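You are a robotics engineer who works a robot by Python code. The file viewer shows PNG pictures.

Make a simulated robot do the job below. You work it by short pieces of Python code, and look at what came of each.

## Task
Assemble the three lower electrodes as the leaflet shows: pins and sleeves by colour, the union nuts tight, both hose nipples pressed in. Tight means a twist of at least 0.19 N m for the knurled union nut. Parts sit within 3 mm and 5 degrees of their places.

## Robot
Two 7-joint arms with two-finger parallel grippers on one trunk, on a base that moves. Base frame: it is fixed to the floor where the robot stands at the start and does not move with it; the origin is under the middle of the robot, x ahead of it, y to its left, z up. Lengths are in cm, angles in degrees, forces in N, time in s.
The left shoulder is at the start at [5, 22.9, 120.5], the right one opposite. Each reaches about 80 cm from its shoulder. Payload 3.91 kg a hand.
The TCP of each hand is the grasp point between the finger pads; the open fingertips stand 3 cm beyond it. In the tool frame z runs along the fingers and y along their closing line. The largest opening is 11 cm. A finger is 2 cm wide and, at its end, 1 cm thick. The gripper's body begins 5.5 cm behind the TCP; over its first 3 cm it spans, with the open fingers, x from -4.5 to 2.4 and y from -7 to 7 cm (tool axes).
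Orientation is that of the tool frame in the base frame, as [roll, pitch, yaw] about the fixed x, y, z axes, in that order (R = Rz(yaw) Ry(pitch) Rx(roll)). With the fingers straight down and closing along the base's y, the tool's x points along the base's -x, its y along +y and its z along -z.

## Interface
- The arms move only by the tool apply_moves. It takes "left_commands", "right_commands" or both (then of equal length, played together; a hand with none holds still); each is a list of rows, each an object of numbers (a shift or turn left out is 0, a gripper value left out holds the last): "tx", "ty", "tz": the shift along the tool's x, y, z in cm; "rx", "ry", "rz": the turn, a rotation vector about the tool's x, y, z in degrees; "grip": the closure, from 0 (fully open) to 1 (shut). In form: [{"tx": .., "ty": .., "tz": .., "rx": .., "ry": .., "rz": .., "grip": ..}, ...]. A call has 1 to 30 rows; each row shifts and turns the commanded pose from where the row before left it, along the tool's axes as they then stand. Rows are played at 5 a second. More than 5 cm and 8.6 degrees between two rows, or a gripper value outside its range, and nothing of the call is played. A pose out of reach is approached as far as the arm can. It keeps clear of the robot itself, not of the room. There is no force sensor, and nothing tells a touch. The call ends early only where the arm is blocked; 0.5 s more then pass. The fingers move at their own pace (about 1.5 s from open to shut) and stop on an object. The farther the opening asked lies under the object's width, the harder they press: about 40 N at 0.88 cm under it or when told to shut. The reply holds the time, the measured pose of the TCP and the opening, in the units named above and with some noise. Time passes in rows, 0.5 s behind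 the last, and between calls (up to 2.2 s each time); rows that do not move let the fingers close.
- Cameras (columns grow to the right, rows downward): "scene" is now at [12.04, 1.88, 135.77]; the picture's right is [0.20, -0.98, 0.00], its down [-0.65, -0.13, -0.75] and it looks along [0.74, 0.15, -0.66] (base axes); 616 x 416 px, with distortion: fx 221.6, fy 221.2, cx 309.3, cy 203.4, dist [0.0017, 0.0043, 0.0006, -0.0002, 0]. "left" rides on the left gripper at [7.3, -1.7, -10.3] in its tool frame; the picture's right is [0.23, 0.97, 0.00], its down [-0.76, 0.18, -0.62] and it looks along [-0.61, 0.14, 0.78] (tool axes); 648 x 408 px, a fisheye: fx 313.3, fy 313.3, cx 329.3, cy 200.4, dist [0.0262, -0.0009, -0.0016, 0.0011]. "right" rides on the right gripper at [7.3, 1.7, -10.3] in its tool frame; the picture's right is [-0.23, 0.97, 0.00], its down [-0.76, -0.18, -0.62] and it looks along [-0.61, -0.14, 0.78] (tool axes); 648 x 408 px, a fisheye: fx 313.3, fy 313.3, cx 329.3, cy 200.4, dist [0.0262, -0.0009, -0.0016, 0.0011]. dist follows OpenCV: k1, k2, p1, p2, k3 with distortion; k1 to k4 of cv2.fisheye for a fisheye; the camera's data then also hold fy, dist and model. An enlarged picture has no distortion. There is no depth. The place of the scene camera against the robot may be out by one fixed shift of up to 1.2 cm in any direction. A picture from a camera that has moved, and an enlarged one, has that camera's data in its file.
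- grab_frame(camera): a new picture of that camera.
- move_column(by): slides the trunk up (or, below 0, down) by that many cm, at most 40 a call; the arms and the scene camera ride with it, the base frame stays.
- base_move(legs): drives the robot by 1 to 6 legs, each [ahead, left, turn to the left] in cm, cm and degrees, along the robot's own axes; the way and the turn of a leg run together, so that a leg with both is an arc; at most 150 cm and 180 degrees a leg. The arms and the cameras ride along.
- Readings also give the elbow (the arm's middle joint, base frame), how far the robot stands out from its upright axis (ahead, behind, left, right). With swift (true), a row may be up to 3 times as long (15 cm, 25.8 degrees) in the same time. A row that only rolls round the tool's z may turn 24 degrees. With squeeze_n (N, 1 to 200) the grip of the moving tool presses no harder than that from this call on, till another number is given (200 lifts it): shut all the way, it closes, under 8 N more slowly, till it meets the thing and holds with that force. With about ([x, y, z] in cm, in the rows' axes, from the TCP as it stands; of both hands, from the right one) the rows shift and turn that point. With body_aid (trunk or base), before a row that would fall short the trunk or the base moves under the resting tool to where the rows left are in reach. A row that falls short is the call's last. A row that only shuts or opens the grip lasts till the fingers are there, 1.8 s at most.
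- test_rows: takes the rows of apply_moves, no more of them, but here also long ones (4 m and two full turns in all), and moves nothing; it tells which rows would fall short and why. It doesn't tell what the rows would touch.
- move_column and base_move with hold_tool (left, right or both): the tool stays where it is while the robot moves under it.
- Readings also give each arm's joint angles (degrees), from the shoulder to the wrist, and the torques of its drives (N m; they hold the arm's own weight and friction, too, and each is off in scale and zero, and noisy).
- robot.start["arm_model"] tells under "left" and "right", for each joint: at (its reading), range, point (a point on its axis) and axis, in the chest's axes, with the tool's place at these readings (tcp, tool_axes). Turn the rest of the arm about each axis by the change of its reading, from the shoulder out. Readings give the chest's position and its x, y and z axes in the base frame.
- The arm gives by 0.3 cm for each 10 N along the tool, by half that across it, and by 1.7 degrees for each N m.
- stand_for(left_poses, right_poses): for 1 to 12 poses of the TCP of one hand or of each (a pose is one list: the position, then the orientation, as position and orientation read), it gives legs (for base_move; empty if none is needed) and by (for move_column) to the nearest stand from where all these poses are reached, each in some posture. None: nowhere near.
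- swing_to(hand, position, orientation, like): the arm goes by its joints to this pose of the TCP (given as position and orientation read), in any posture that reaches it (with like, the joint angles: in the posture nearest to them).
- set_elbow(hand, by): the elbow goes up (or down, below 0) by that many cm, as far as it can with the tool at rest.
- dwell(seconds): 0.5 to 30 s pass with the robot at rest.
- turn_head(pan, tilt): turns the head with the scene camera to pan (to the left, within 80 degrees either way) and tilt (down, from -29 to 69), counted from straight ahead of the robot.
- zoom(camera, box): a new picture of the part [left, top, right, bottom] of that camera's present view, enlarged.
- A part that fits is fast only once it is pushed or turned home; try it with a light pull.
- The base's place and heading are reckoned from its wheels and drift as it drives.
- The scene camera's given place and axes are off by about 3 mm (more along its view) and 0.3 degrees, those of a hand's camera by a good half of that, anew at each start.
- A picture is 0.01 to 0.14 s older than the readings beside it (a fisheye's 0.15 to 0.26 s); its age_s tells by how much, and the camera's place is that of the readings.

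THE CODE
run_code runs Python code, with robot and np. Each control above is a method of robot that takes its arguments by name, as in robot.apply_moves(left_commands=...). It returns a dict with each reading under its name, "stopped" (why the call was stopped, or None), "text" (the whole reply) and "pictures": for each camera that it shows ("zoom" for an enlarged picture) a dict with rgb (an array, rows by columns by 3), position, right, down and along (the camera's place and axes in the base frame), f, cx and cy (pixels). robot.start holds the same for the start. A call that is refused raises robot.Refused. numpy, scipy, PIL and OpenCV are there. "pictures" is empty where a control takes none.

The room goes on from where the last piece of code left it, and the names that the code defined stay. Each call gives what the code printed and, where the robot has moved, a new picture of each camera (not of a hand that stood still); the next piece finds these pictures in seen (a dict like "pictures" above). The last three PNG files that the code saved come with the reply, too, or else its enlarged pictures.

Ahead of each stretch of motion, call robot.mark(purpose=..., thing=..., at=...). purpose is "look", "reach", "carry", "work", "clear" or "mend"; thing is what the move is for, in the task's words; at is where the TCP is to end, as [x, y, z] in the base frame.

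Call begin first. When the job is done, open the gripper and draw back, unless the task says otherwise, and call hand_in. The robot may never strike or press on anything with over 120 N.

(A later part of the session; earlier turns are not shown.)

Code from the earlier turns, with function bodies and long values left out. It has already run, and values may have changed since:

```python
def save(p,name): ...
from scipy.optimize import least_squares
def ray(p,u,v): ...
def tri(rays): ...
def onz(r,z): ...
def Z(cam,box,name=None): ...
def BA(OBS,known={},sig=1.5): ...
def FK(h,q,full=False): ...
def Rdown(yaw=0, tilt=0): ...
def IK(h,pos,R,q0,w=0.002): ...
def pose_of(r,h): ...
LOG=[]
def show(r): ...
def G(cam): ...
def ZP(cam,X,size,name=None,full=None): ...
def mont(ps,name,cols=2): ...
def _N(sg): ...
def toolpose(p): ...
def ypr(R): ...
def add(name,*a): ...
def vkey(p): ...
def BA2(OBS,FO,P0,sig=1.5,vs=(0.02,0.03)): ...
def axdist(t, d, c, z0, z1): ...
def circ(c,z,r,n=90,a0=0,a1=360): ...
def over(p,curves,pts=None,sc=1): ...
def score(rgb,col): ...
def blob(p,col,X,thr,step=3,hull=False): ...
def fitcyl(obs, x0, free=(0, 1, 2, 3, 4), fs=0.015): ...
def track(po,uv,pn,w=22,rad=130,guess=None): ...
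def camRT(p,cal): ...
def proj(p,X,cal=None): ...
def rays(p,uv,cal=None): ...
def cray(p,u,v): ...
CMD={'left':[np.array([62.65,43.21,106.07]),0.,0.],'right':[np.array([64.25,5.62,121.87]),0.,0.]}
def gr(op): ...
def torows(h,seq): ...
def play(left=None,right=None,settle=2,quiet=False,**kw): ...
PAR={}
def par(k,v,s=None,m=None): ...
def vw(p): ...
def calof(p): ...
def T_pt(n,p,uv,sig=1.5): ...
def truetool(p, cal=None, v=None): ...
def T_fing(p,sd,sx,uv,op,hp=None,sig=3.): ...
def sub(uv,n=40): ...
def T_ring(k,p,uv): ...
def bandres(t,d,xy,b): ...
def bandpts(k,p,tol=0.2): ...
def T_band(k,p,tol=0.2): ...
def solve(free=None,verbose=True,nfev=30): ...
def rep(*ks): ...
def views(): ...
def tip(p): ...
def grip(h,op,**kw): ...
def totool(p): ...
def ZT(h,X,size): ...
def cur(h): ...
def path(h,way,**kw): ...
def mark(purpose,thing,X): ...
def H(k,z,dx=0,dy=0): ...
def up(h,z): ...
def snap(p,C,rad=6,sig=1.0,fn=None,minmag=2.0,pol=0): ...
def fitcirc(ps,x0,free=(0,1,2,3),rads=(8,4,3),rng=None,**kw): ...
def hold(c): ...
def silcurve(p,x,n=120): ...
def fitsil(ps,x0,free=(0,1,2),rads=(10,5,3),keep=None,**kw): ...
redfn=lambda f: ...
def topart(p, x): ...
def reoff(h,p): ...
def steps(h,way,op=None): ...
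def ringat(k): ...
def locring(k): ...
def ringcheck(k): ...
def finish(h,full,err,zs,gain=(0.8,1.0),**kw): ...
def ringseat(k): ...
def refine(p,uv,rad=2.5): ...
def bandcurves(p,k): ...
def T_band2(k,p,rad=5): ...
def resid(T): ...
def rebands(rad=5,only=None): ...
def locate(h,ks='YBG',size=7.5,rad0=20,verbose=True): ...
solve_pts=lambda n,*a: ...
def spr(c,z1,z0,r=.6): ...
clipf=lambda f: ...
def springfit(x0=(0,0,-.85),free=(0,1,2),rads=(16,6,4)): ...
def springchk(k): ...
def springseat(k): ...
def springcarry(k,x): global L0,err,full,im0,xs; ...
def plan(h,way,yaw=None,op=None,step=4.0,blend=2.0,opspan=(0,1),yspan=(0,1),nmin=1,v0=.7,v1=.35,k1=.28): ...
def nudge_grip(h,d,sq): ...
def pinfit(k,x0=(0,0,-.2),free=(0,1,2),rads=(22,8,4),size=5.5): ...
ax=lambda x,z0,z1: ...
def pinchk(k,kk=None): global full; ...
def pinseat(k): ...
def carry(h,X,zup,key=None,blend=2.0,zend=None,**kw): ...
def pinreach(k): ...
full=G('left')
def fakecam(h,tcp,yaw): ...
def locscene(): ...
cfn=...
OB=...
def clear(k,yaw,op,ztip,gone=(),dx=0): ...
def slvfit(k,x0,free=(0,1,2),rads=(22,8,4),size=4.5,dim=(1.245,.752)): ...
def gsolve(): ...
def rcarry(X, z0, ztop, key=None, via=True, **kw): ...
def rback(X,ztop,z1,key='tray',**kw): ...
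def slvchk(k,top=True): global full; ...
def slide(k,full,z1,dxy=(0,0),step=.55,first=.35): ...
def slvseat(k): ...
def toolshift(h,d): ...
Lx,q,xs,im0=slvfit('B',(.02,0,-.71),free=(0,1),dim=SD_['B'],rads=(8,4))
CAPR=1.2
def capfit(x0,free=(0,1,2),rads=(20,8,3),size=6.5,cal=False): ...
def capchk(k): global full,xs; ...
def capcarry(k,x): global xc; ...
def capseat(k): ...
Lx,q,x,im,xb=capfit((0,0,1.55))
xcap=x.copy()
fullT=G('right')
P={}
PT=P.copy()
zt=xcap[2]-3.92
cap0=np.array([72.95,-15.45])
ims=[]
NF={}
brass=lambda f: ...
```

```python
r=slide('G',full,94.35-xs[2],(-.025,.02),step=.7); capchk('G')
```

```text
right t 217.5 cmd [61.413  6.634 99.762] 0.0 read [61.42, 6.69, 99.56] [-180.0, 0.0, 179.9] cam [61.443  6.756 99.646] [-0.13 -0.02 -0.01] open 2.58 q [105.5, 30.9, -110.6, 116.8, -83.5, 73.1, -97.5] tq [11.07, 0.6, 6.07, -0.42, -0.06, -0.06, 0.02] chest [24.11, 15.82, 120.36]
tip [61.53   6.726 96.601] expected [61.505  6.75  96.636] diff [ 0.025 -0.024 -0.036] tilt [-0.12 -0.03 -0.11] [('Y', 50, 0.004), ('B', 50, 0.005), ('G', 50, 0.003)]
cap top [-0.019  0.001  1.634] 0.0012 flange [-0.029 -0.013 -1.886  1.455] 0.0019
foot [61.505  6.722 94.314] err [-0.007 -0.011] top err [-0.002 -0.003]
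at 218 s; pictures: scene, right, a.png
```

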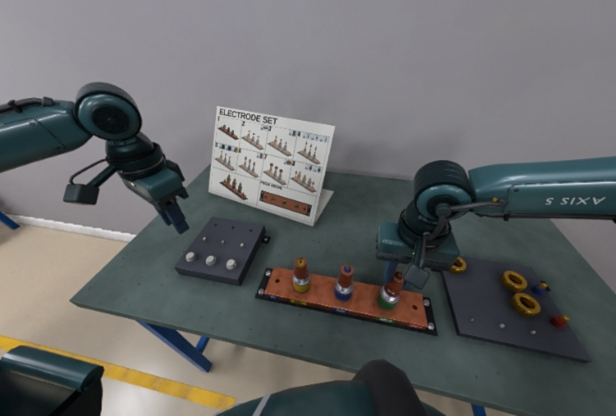

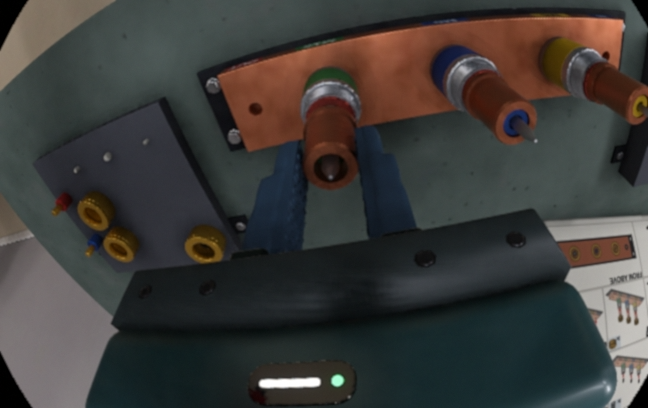

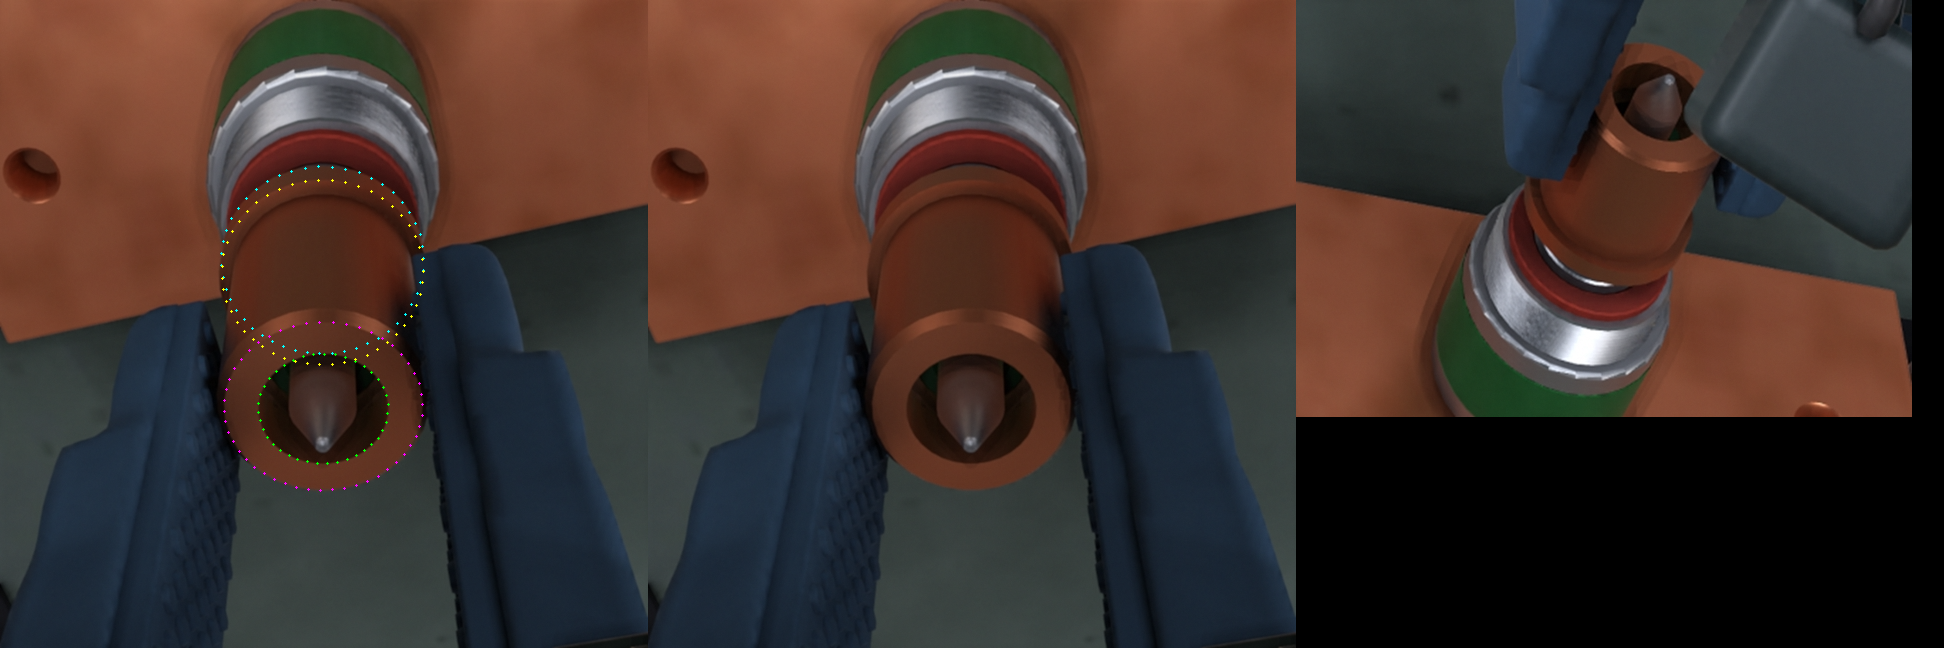

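```python
r=slide('G',full,93.1-xs[2],(-.01,0),step=.3,first=.15); capchk('G')
```

```text
right t 219.2 cmd [61.41   6.646 98.547] 0.0 read [61.55, 6.74, 98.59] [-180.0, 0.1, 179.9] cam [61.366  6.682 98.497] [-0.04 -0.05 -0.08] open 2.58 q [104.7, 30.5, -112.2, 116.5, -84.8, 71.4, -97.2] tq [10.55, 0.34, 5.29, -0.42, 0.03, -0.07, -0.05] chest [24.1, 15.84, 120.5]
tip [61.535  6.729 95.443] expected [61.527  6.737 95.386] diff [ 0.008 -0.008  0.056] tilt [-0.04 -0.08 -0.08] [('Y', 50, 0.004), ('B', 50, 0.004), ('G', 50, 0.002)]
cap top [-0.021  0.001  1.634] 0.0022 flange [-0.026 -0.026 -1.886  1.455] 0.0012
foot [61.514  6.729 93.156] err [ 0.002 -0.004] top err [ 0.    -0.001]
at 219 s; pictures: scene, right, a.png
```

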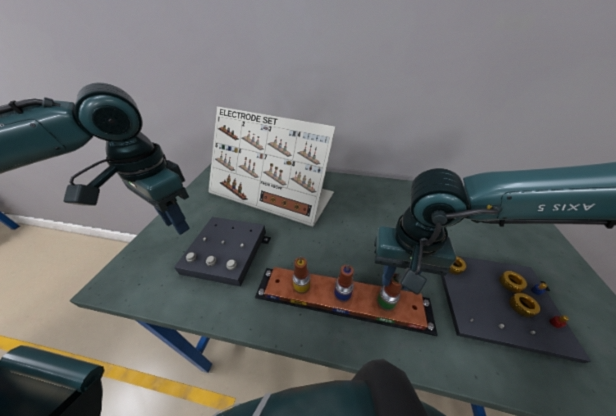

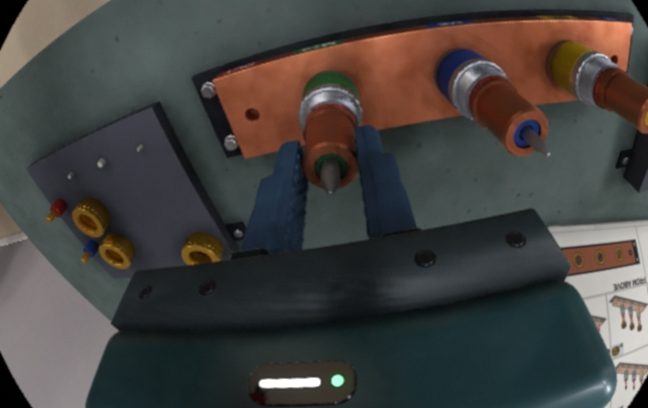

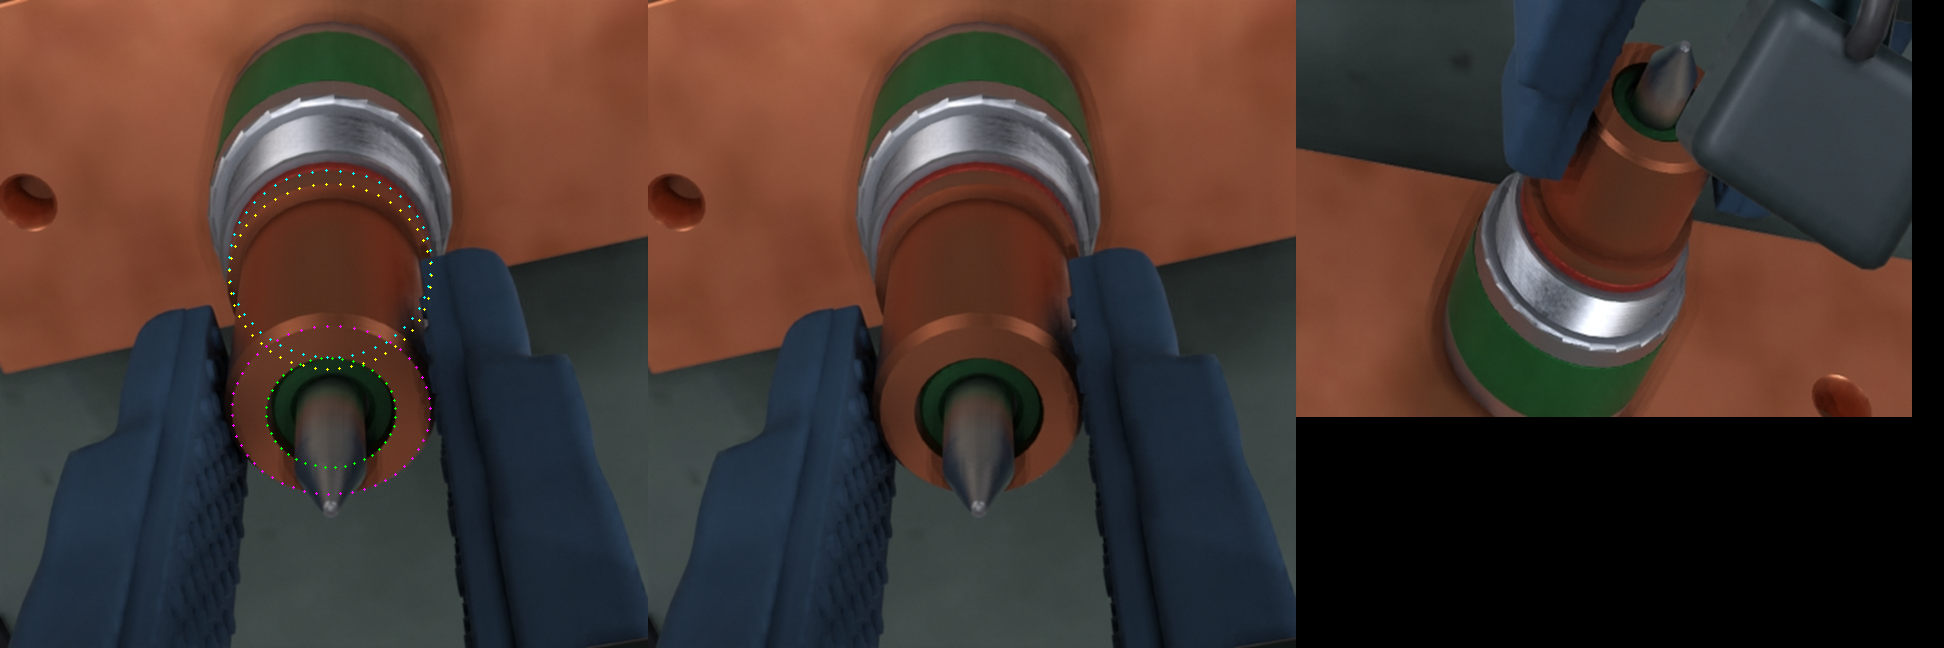

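```python
mark('clear','cap',cur('right'))
grip('right',5.4,settle=1)
a,b=capseat('G');mont([a,b,ZP('scene',H('G',94.5),9)],'a.png',3)
```

```text
right t 220.2 cmd [61.41   6.646 98.547] 0.0 read [61.51, 6.76, 98.29] [-180.0, 0.0, 179.9] cam [61.332  6.736 98.334] [-0.01 -0.03 -0.1 ] open 5.36 q [104.6, 30.4, -112.3, 116.5, -85.0, 71.4, -97.1] tq [11.39, -0.42, 5.7, -0.55, -0.01, 0.0, -0.01] chest [24.11, 15.84, 120.49]
tip [61.527  6.721 95.328] expected [61.527  6.737 95.386] diff [ 0.    -0.016 -0.058] tilt [-0.02 -0.06 -0.1 ] [('Y', 50, 0.004), ('B', 50, 0.004), ('G', 50, 0.003)]
cap top [-0.002  0.004  1.747] 0.002 flange [-0.012 -0.014 -1.773  1.455] 0.0026
cap top in base [61.523  6.725 97.075] [ 0.011 -0.008]
at 220 s; pictures: scene, right, a.png
```

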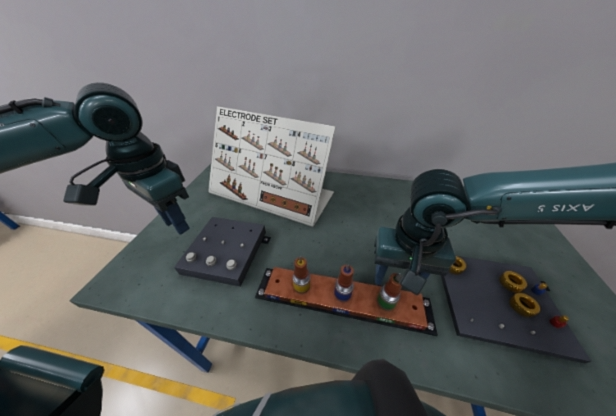

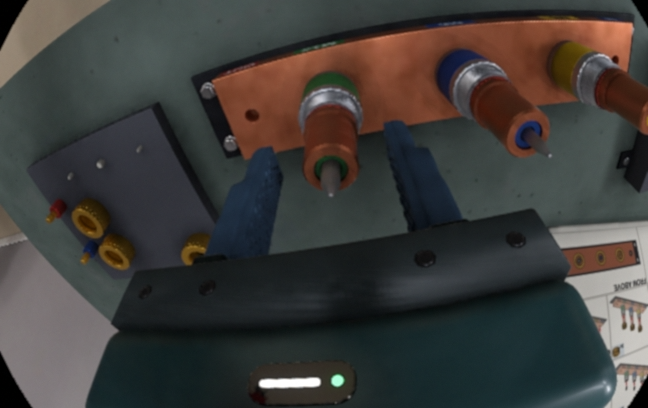

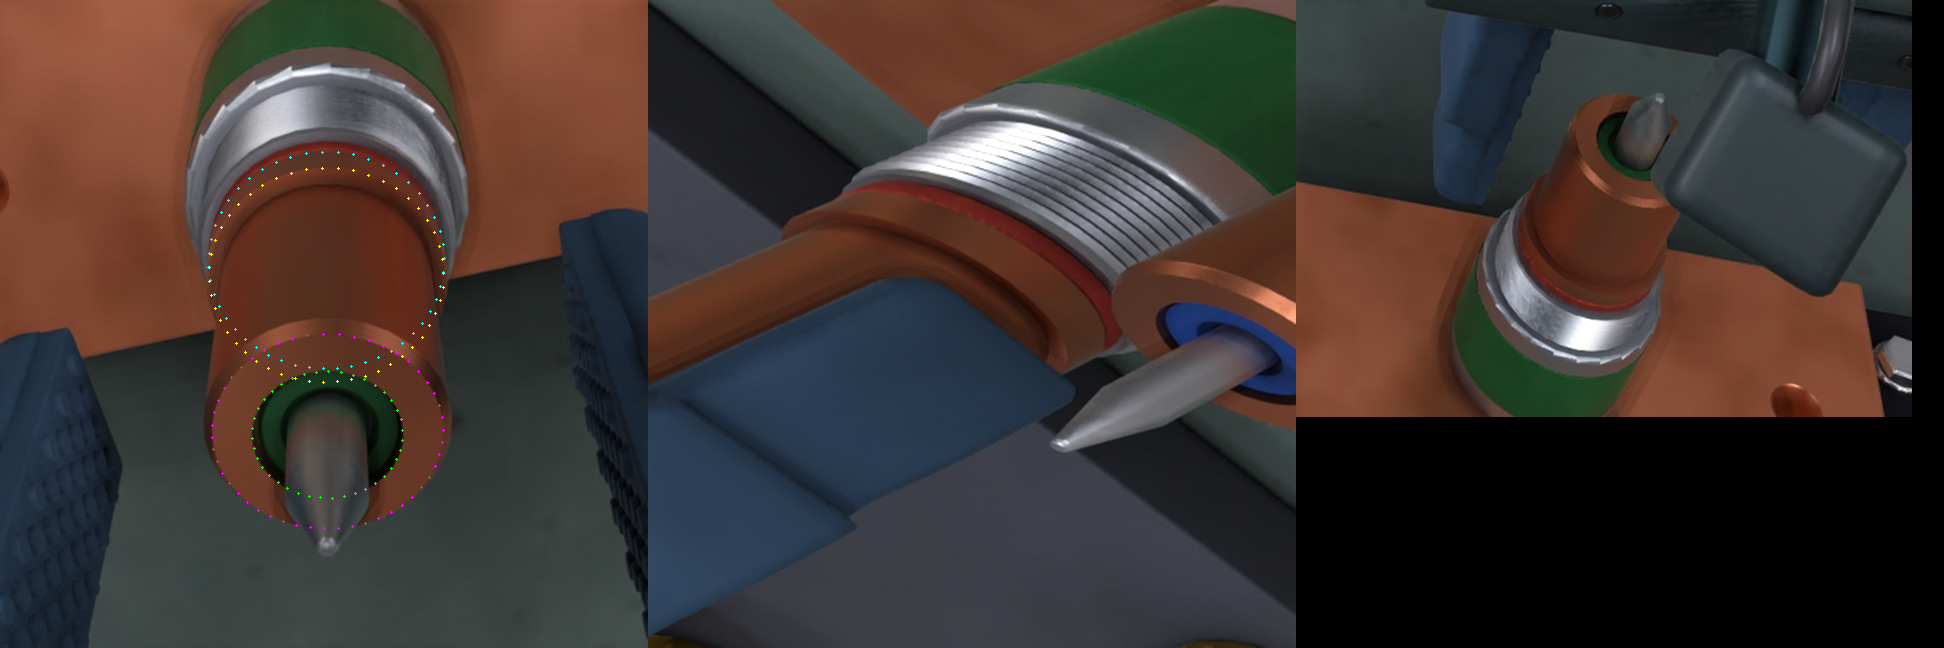

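```python
a=Z('scene',[205,100,340,191]);b=Z('scene',[205,150,320,228]);c=Z('scene',[262,152,322,193]);d=Z('scene',[212,170,262,204])
mont([a,b,c,d],'a.png',2)
r=robot.grab_frame(camera='right');print([k for k in r.keys()])
for i in range(5):
    r=robot.grab_frame(camera='right');print(r.get('right_joint torques'),r.get('right_position'),r.get('right_orientation'),r.get('clock'))
```

```text
['stopped', 'text', 'taken', 'pictures']
None None None None
None None None None
None None None None
None None None None
None None None None
at 220 s; pictures: a.png
```

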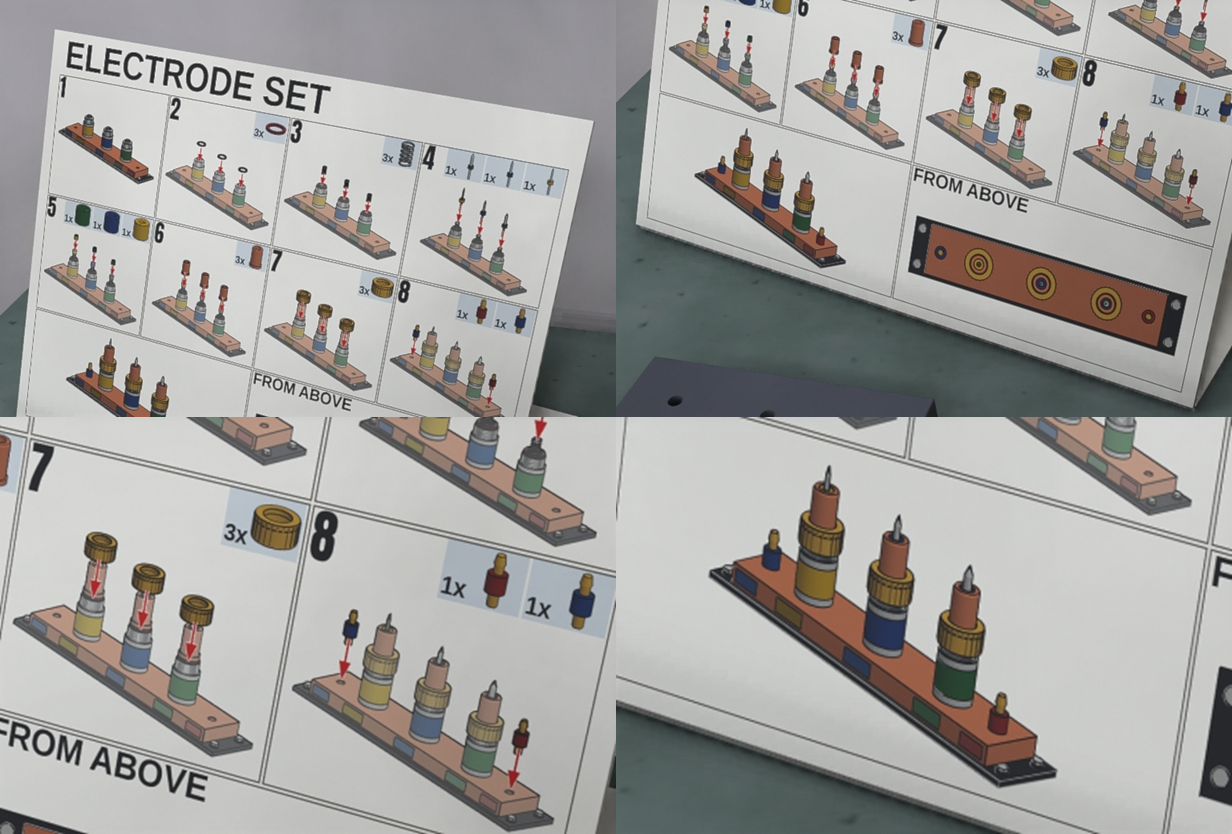

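```python
def nutfit(x0,free=(0,1,2),rads=(20,8,3),size=7.5,sil=True):
    # x = centre and height of the nut's top face in the tip frame
    Lx=ZT('right',[0,0,x0[2]-.7],size);q=totool(Lx);x=np.array(x0[:3],float)
    for rad in rads:
        o1=snap(q,circ(x,x[2]-.03,1.345,72),rad if rad<10 else 10,minmag=5)
        o2=snap(q,silcurve(q,[x[0],x[1],x[2]-2.0,2.0,2.148]),rad,fn=brass,pol=-1)
        R1,R2=rays(q,o1),rays(q,o2);y0=x.copy()
        def f(y):
            z=y0.copy();z[list(free)]=y
            return np.r_[axdist(*R1,z,z[2],z[2])-1.346,(axdist(*R2,z,z[2]-2.0,z[2])-2.148)*(1 if sil else .2)]
        s=least_squares(f,y0[list(free)],loss='cauchy',f_scale=.012);x[list(free)]=s.x
    print('nut top in hand',x,round(float(np.median(abs(s.fun))),4),len(o1),len(o2))
    return Lx,q,x,over(q,[circ(x,x[2],1.346,50),circ(x,x[2],2.148,60),circ(x,x[2]-2,2.148,60)],np.r_[o1,o2])
X=np.r_[OB['nutA'][:2],87.12]+[.03,0,0];mark('reach','union nut',X)
play(right=rback(X,100.8,93))
Lx,q,x,im=nutfit((0,0,1.5));mont([im,Lx,ZP('scene',X+[0,0,1],10)],'a.png',3)
```

```text
right t 223.9 cmd [ 74.58  -10.467  90.14 ] 0.0 read [74.75, -10.45, 89.82] [-180.0, 0.1, 179.9] cam [ 74.503 -10.477  89.861] [-0.   -0.08 -0.05] open 5.36 q [93.0, 43.4, -116.2, 86.3, -86.0, 66.1, -138.4] tq [12.84, 0.43, 5.93, 0.04, -0.01, -0.03, 0.0] chest [24.02, 15.89, 120.59]
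nut top in hand [-0.063 -0.006  1.553] 0.0053 72 109
at 224 s; pictures: scene, right, a.png
```

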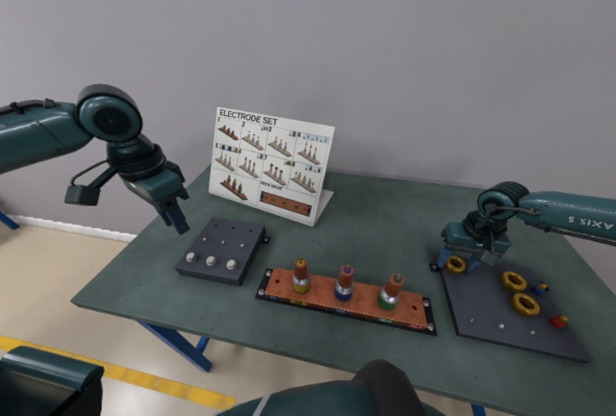

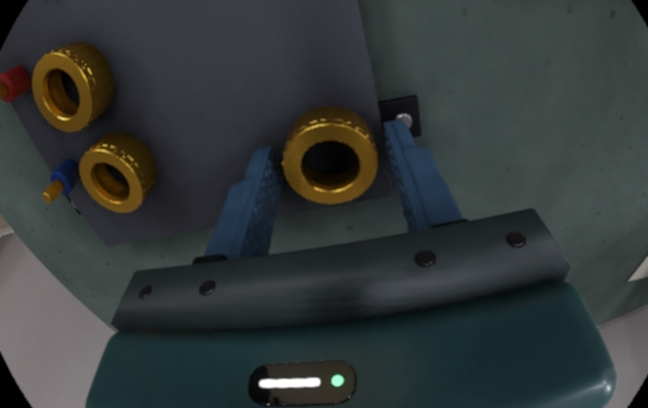

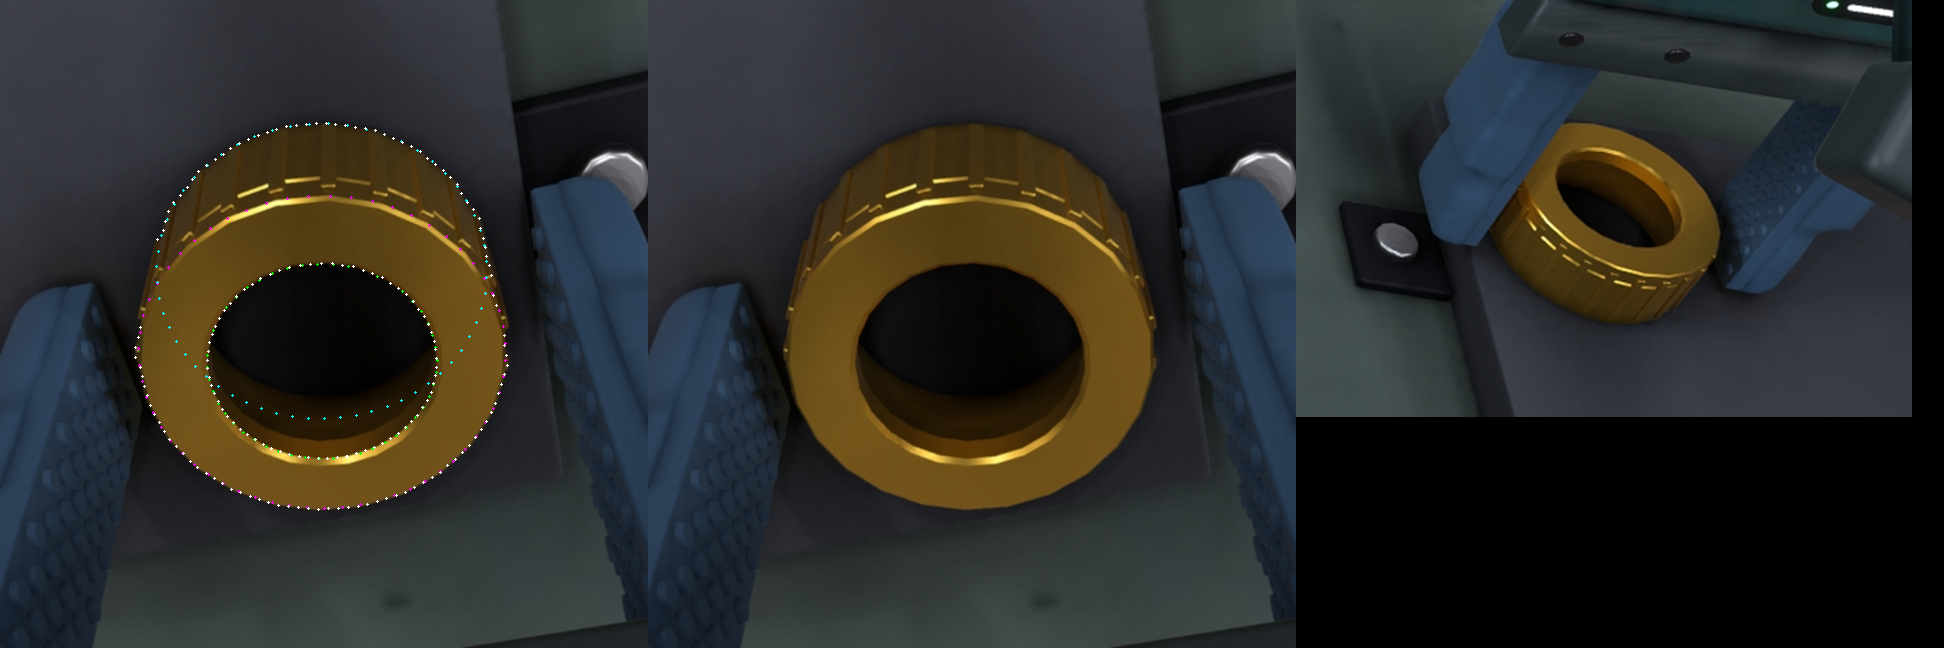

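```python
xn=x.copy()
for k in 'YBG':
  for y0 in (70,):
    p=CMD['right'][0];g=CMD['right'][2]
    T=H(k,97.0)
    seq=[(p+[0,0,15],0,g),(T+[0,0,8],y0,g),(T,y0,g),(T,y0-110,g),(T,y0-220,g),(T,y0-320,g),(T,y0-340,g)]
    r=robot.test_rows(right_commands=torows('right',seq));print(k,y0,r['text'][:900])
print([ (l['right_joint angles'],l['right_position']) for l in LOG if 'right_position' in l and l['right_position'][1]>24][-3:])
```

```text
Y 70 every row is in reach
B 70 every row is in reach
G 70 every row is in reach
[([101.9, -3.7, -105.3, 89.0, -77.2, 74.7, -90.5], [61.62, 25.71, 99.63]), ([100.7, -4.2, -106.4, 88.7, -78.4, 73.6, -90.2], [61.44, 25.83, 98.38]), ([100.7, -4.2, -106.4, 88.7, -78.4, 73.6, -90.2], [61.44, 25.84, 98.39])]
at 224 s; pictures: scene
```

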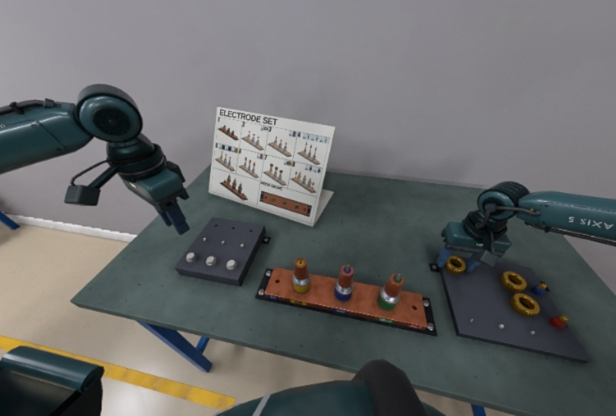

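```python
def nutchk(k,name='a.png'):
    global full,xs
    full,ims=locate('right')
    Lx,q,xt,im=nutfit(xn,free=(0,1),rads=(6,3),size=8)
    xs=np.r_[xt,0,0];Xt=topart(full,xt);print('nut top',Xt,'err',Xt[:2]-PAR['h'+k])
    mont([Lx,ZP('left',H(k,Xt[2]-1.5),8),ZP('scene',H(k,Xt[2]-1.5),8)],name,3);return Lx,q,xt,Xt
def nutcarry(k,x,yaw,sq=10,yspan=(.35,.85)):
    global xn
    d=np.array([x[0]*.8,x[1]*.9,0]);d=d if np.linalg.norm(d)>.04 else d*0
    nudge_grip('right',toolshift('right',d),sq)
    Lx,q,xn,im=nutfit((x[0]-d[0],0,x[2]),free=(0,1),rads=(10,3))
    X=H(k,98.0-xn[2]);mark('carry','union nut',X)
    r=play(right=rcarry(X,93,102.3,k,yaw=yaw,yspan=yspan,blend=2.0),settle=2)
    return nutchk(k)
Lx,q,xt,Xt=nutcarry('Y',xn,65)
```

```text
opening 4.29
nut top in hand [-0.053 -0.005  1.553] 0.0055 72 110
right t 230.5 cmd [61.291 25.611 99.585] 65.0 read [61.46, 25.75, 99.38] [179.9, -0.1, -115.2] cam [61.211 25.778 99.444] [-0.01 -0.06 -0.17] open 4.29 q [99.7, -3.2, -103.6, 89.2, -79.8, 76.3, -155.0] tq [12.3, 1.18, 6.73, -0.97, 0.0, 0.0, 0.0] chest [24.02, 15.91, 120.47]
tip [61.503 25.632 96.417] expected [61.462 25.699 96.447] diff [ 0.041 -0.067 -0.03 ] tilt [-0.06 -0.15 -0.21] [('Y', 48, 0.003)]
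nut top in hand [-0.05  -0.005  1.553] 0.0066 55 100
nut top [61.482 25.586 97.97 ] err [ 0.02  -0.113]
at 231 s; pictures: scene, right, a.png
```

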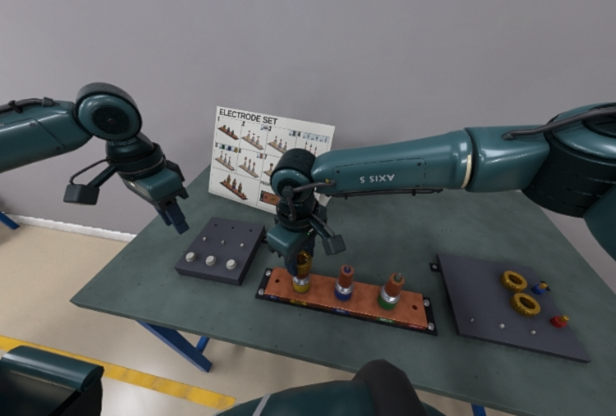

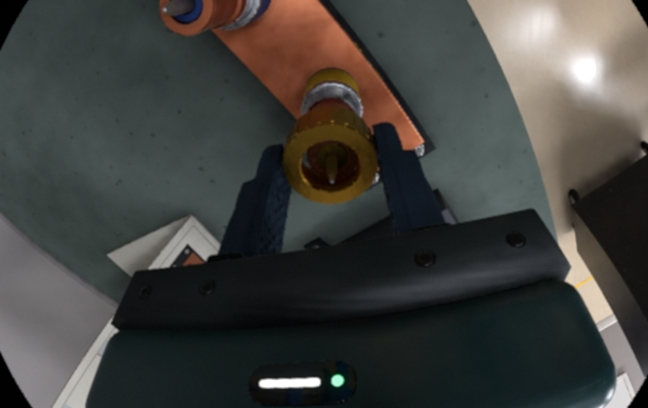

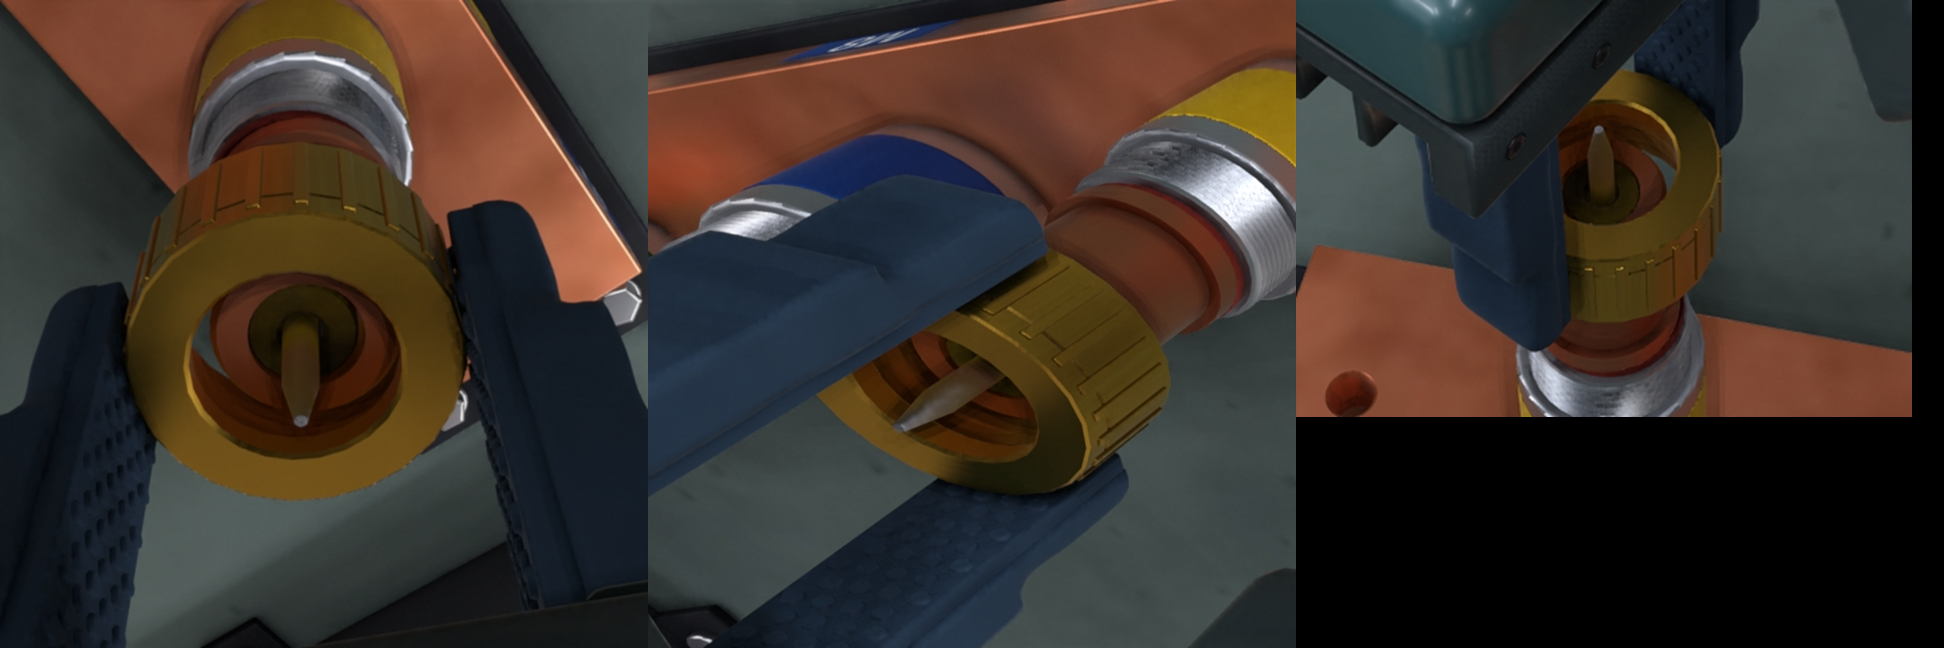

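```python
def capinnut(k,full,xt,zc=97.07):
    Lx=ZT('right',[0,0,xt[2]-.5],4);q=totool(Lx);t,R=truetool(full);F=np.diag([-1.,1,-1])
    c=F@(R.T@(H(k,zc)-t)-[0,0,3.])
    y,e,ob=fitcirc([q],[*c,.784],free=(0,1),rads=(10,4,3),minmag=1.5)
    print('cap expected',c,'seen',y,round(e,4),len(ob[0][1]),'nut-cap (base)',toolshift('right',np.r_[xt[:2]-y[:2],0]))
    im=over(q,[circ(y,y[2],.784,40),circ(y,y[2],CAPR,40),circ(xt,xt[2],1.346,40),circ(y,y[2]+1.91,.07,12)],ob[0][1])
    return toolshift('right',np.r_[xt[:2]-y[:2],0])[:2],np.clip(im.astype(float)*1.6,0,255).astype(np.uint8)
e,im=capinnut('Y',full,xt);mont([im],'a.png',1)
```

```text
cap expected [0.043 0.064 0.653] seen [0.058 0.121 0.653 0.784] 0.0033 63 nut-cap (base) [ 0.069 -0.151  0.   ]
at 231 s; pictures: a.png
```

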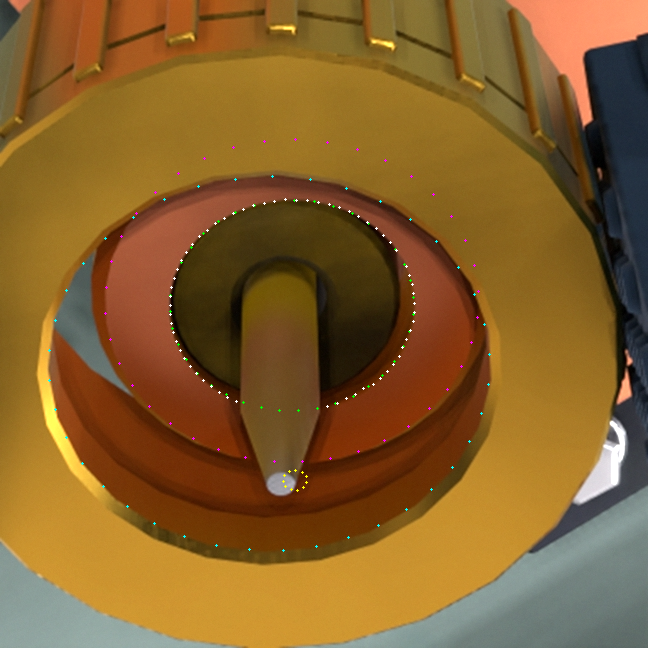

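```python
reoff('right',full);c=cur('right');xy=c[:2]-np.array([.045,-.13])*.9
zs=[97.85,97.6,97.3,97.0,96.6,96.1,95.6,95.3,95.2]
r=play(right=steps('right',[np.r_[xy,z-xn[2]] for z in zs]))
Lx,q,xt,Xt=nutchk('Y')
```

```text
right t 232.8 cmd [61.251 25.728 96.815] 65.0 read [61.53, 25.73, 96.69] [179.9, 0.0, -115.2] cam [61.29  25.78  96.582] [-0.    0.09 -0.04] open 4.29 q [97.0, -4.0, -105.9, 88.5, -82.3, 74.0, -154.6] tq [12.16, 0.72, 6.46, -0.94, -0.04, -0.05, -0.03] chest [24.03, 15.91, 120.47]
tip [61.504 25.751 93.612] expected [61.463 25.749 93.647] diff [ 0.042  0.001 -0.035] tilt [-0.02  0.02 -0.06] [('Y', 50, 0.003)]
nut top in hand [-0.058 -0.011  1.553] 0.0132 32 77
nut top [61.49  25.694 95.165] err [ 0.028 -0.006]
at 233 s; pictures: scene, right, a.png
```

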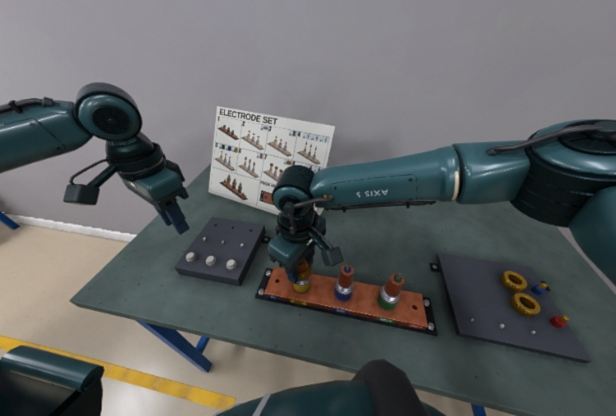

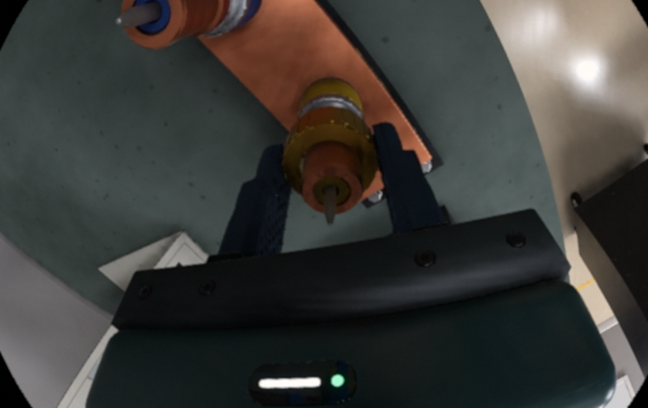

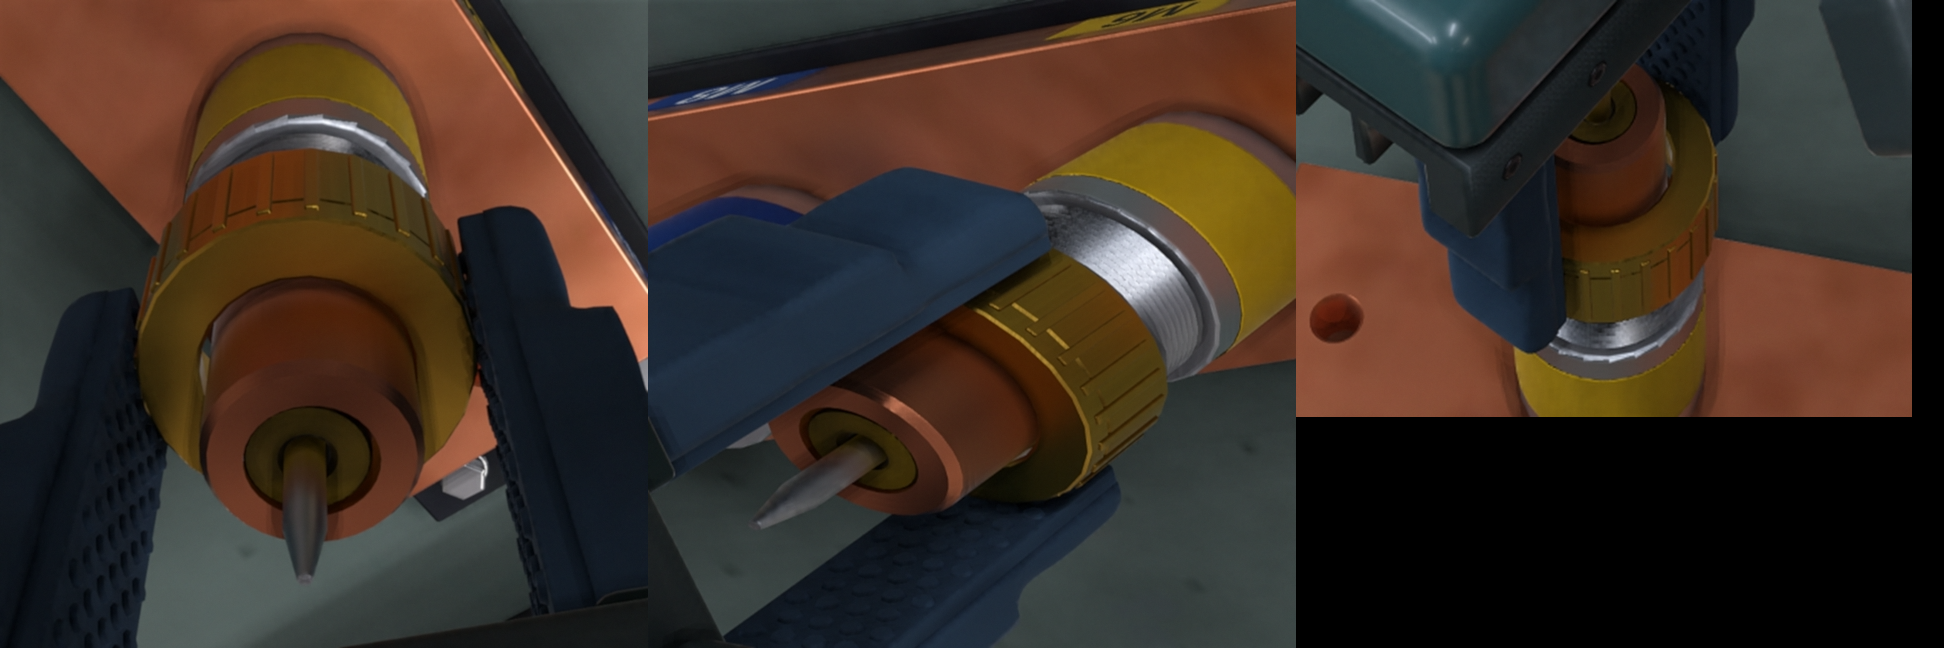

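```python
reoff('right',full);c=cur('right');xy=c[:2]-np.array([.02,0])
r=play(right=steps('right',[np.r_[xy,z-xn[2]] for z in (95.0,94.85,94.7,94.58)]))
Lx,q,xt,Xt=nutchk('Y');nutfit(xn,rads=(6,3),size=8);
```

```text
right t 234.1 cmd [61.231 25.728 96.23 ] 65.0 read [61.35, 25.77, 96.07] [179.9, -0.1, -115.2] cam [61.18  25.771 96.128] [-0.    0.02  0.1 ] open 4.29 q [96.5, -4.1, -106.3, 88.5, -82.8, 73.6, -154.5] tq [11.97, 0.72, 6.44, -0.06, 0.13, -0.26, -0.02] chest [24.03, 15.89, 120.48]
tip [61.468 25.698 93.133] expected [61.484 25.751 93.027] diff [-0.017 -0.053  0.105] tilt [-0.03 -0.07  0.06] [('Y', 50, 0.004)]
nut top in hand [ 0.009 -0.003  1.553] 0.0129 30 68
nut top [61.473 25.706 94.685] err [0.011 0.007]
nut top in hand [ 0.046 -0.021  1.458] 0.011 31 68
at 234 s; pictures: scene, right, a.png
```

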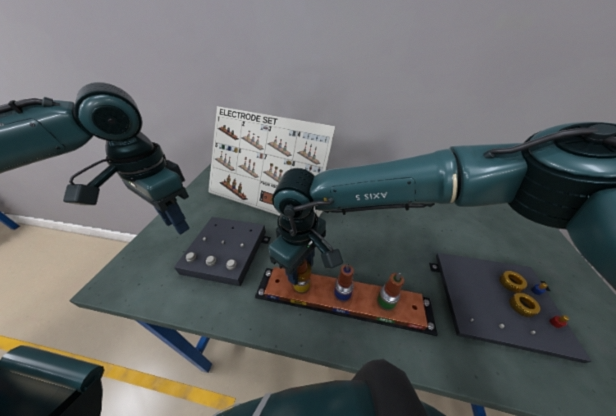

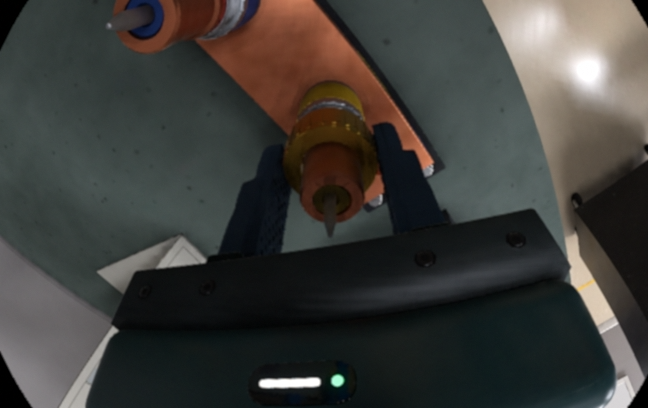

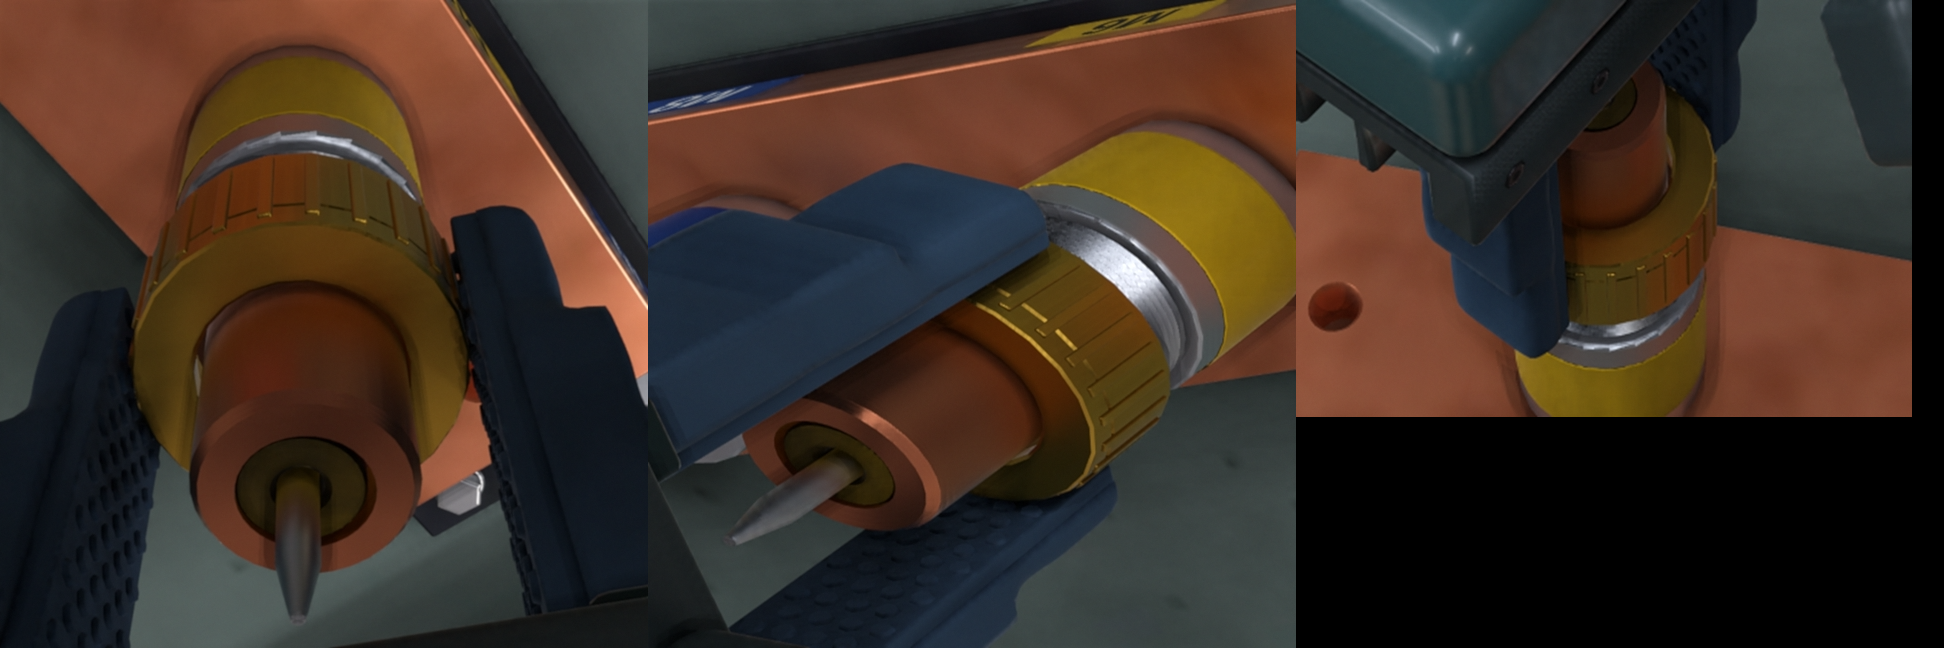

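```python
def edgez(p,k,z0,r,fn,span=45,rads=(14,5),minmag=2,aoff=0):
    c=PAR['h'+k];t=rays(p,np.array([[300.,200.]]))[0];t=np.ravel(t)[:3];a=np.degrees(np.arctan2(t[1]-c[1],t[0]-c[0]))+aoff;z=z0
    for rad in rads:
        uv=snap(p,circ(c,z,r,60,a-span,a+span),rad,fn=fn,minmag=minmag)
        if len(uv)<5: return np.nan,uv
        t_,d=rays(p,uv);o=np.ravel(t_)[:3]-np.r_[c,0];A=(d[:,:2]**2).sum(1);B=2*(d[:,:2]@o[:2]);C=o[:2]@o[:2]-r*r
        s=(-B-np.sqrt(np.maximum(B*B-4*A*C,0)))/(2*A);zz=o[2]+s*d[:,2];z=float(np.median(zz))
    return z,uv
yel=lambda f:(f[...,0]+f[...,1]-2*f[...,2])/(f.sum(-1)+30)*100
def nuth(k,ztop0,cam='left',size=8,**kw):
    p=ZP(cam,H(k,ztop0-2),size);c=PAR['h'+k]
    zb,ub=edgez(p,k,90.79,1.958,cfn[k],**kw);dz=zb-90.79
    zn,un=edgez(p,k,ztop0-2+dz,2.148,yel,rads=(22,6),**kw)
    print(cam,'nut bottom',round(zn-dz,3),'(band off',round(dz,3),')',len(un),len(ub))
    return zn-dz,over(p,[circ(c,zn,2.148,60),circ(c,zn+2,2.148,60),circ(c,zb,1.958,60)],np.r_[un,ub])
z1,i1=nuth('Y',94.7);z2,i2=nuth('Y',94.7,'scene');z3,i3=nuth('Y',94.7,'right');mont([i1,i2,i3],'a.png',3)
```

```text
left nut bottom 92.745 (band off -0.013 ) 49 60
scene nut bottom 92.735 (band off -0.003 ) 45 57
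right nut bottom 92.691 (band off 0.04 ) 60 60
at 234 s; pictures: a.png
```

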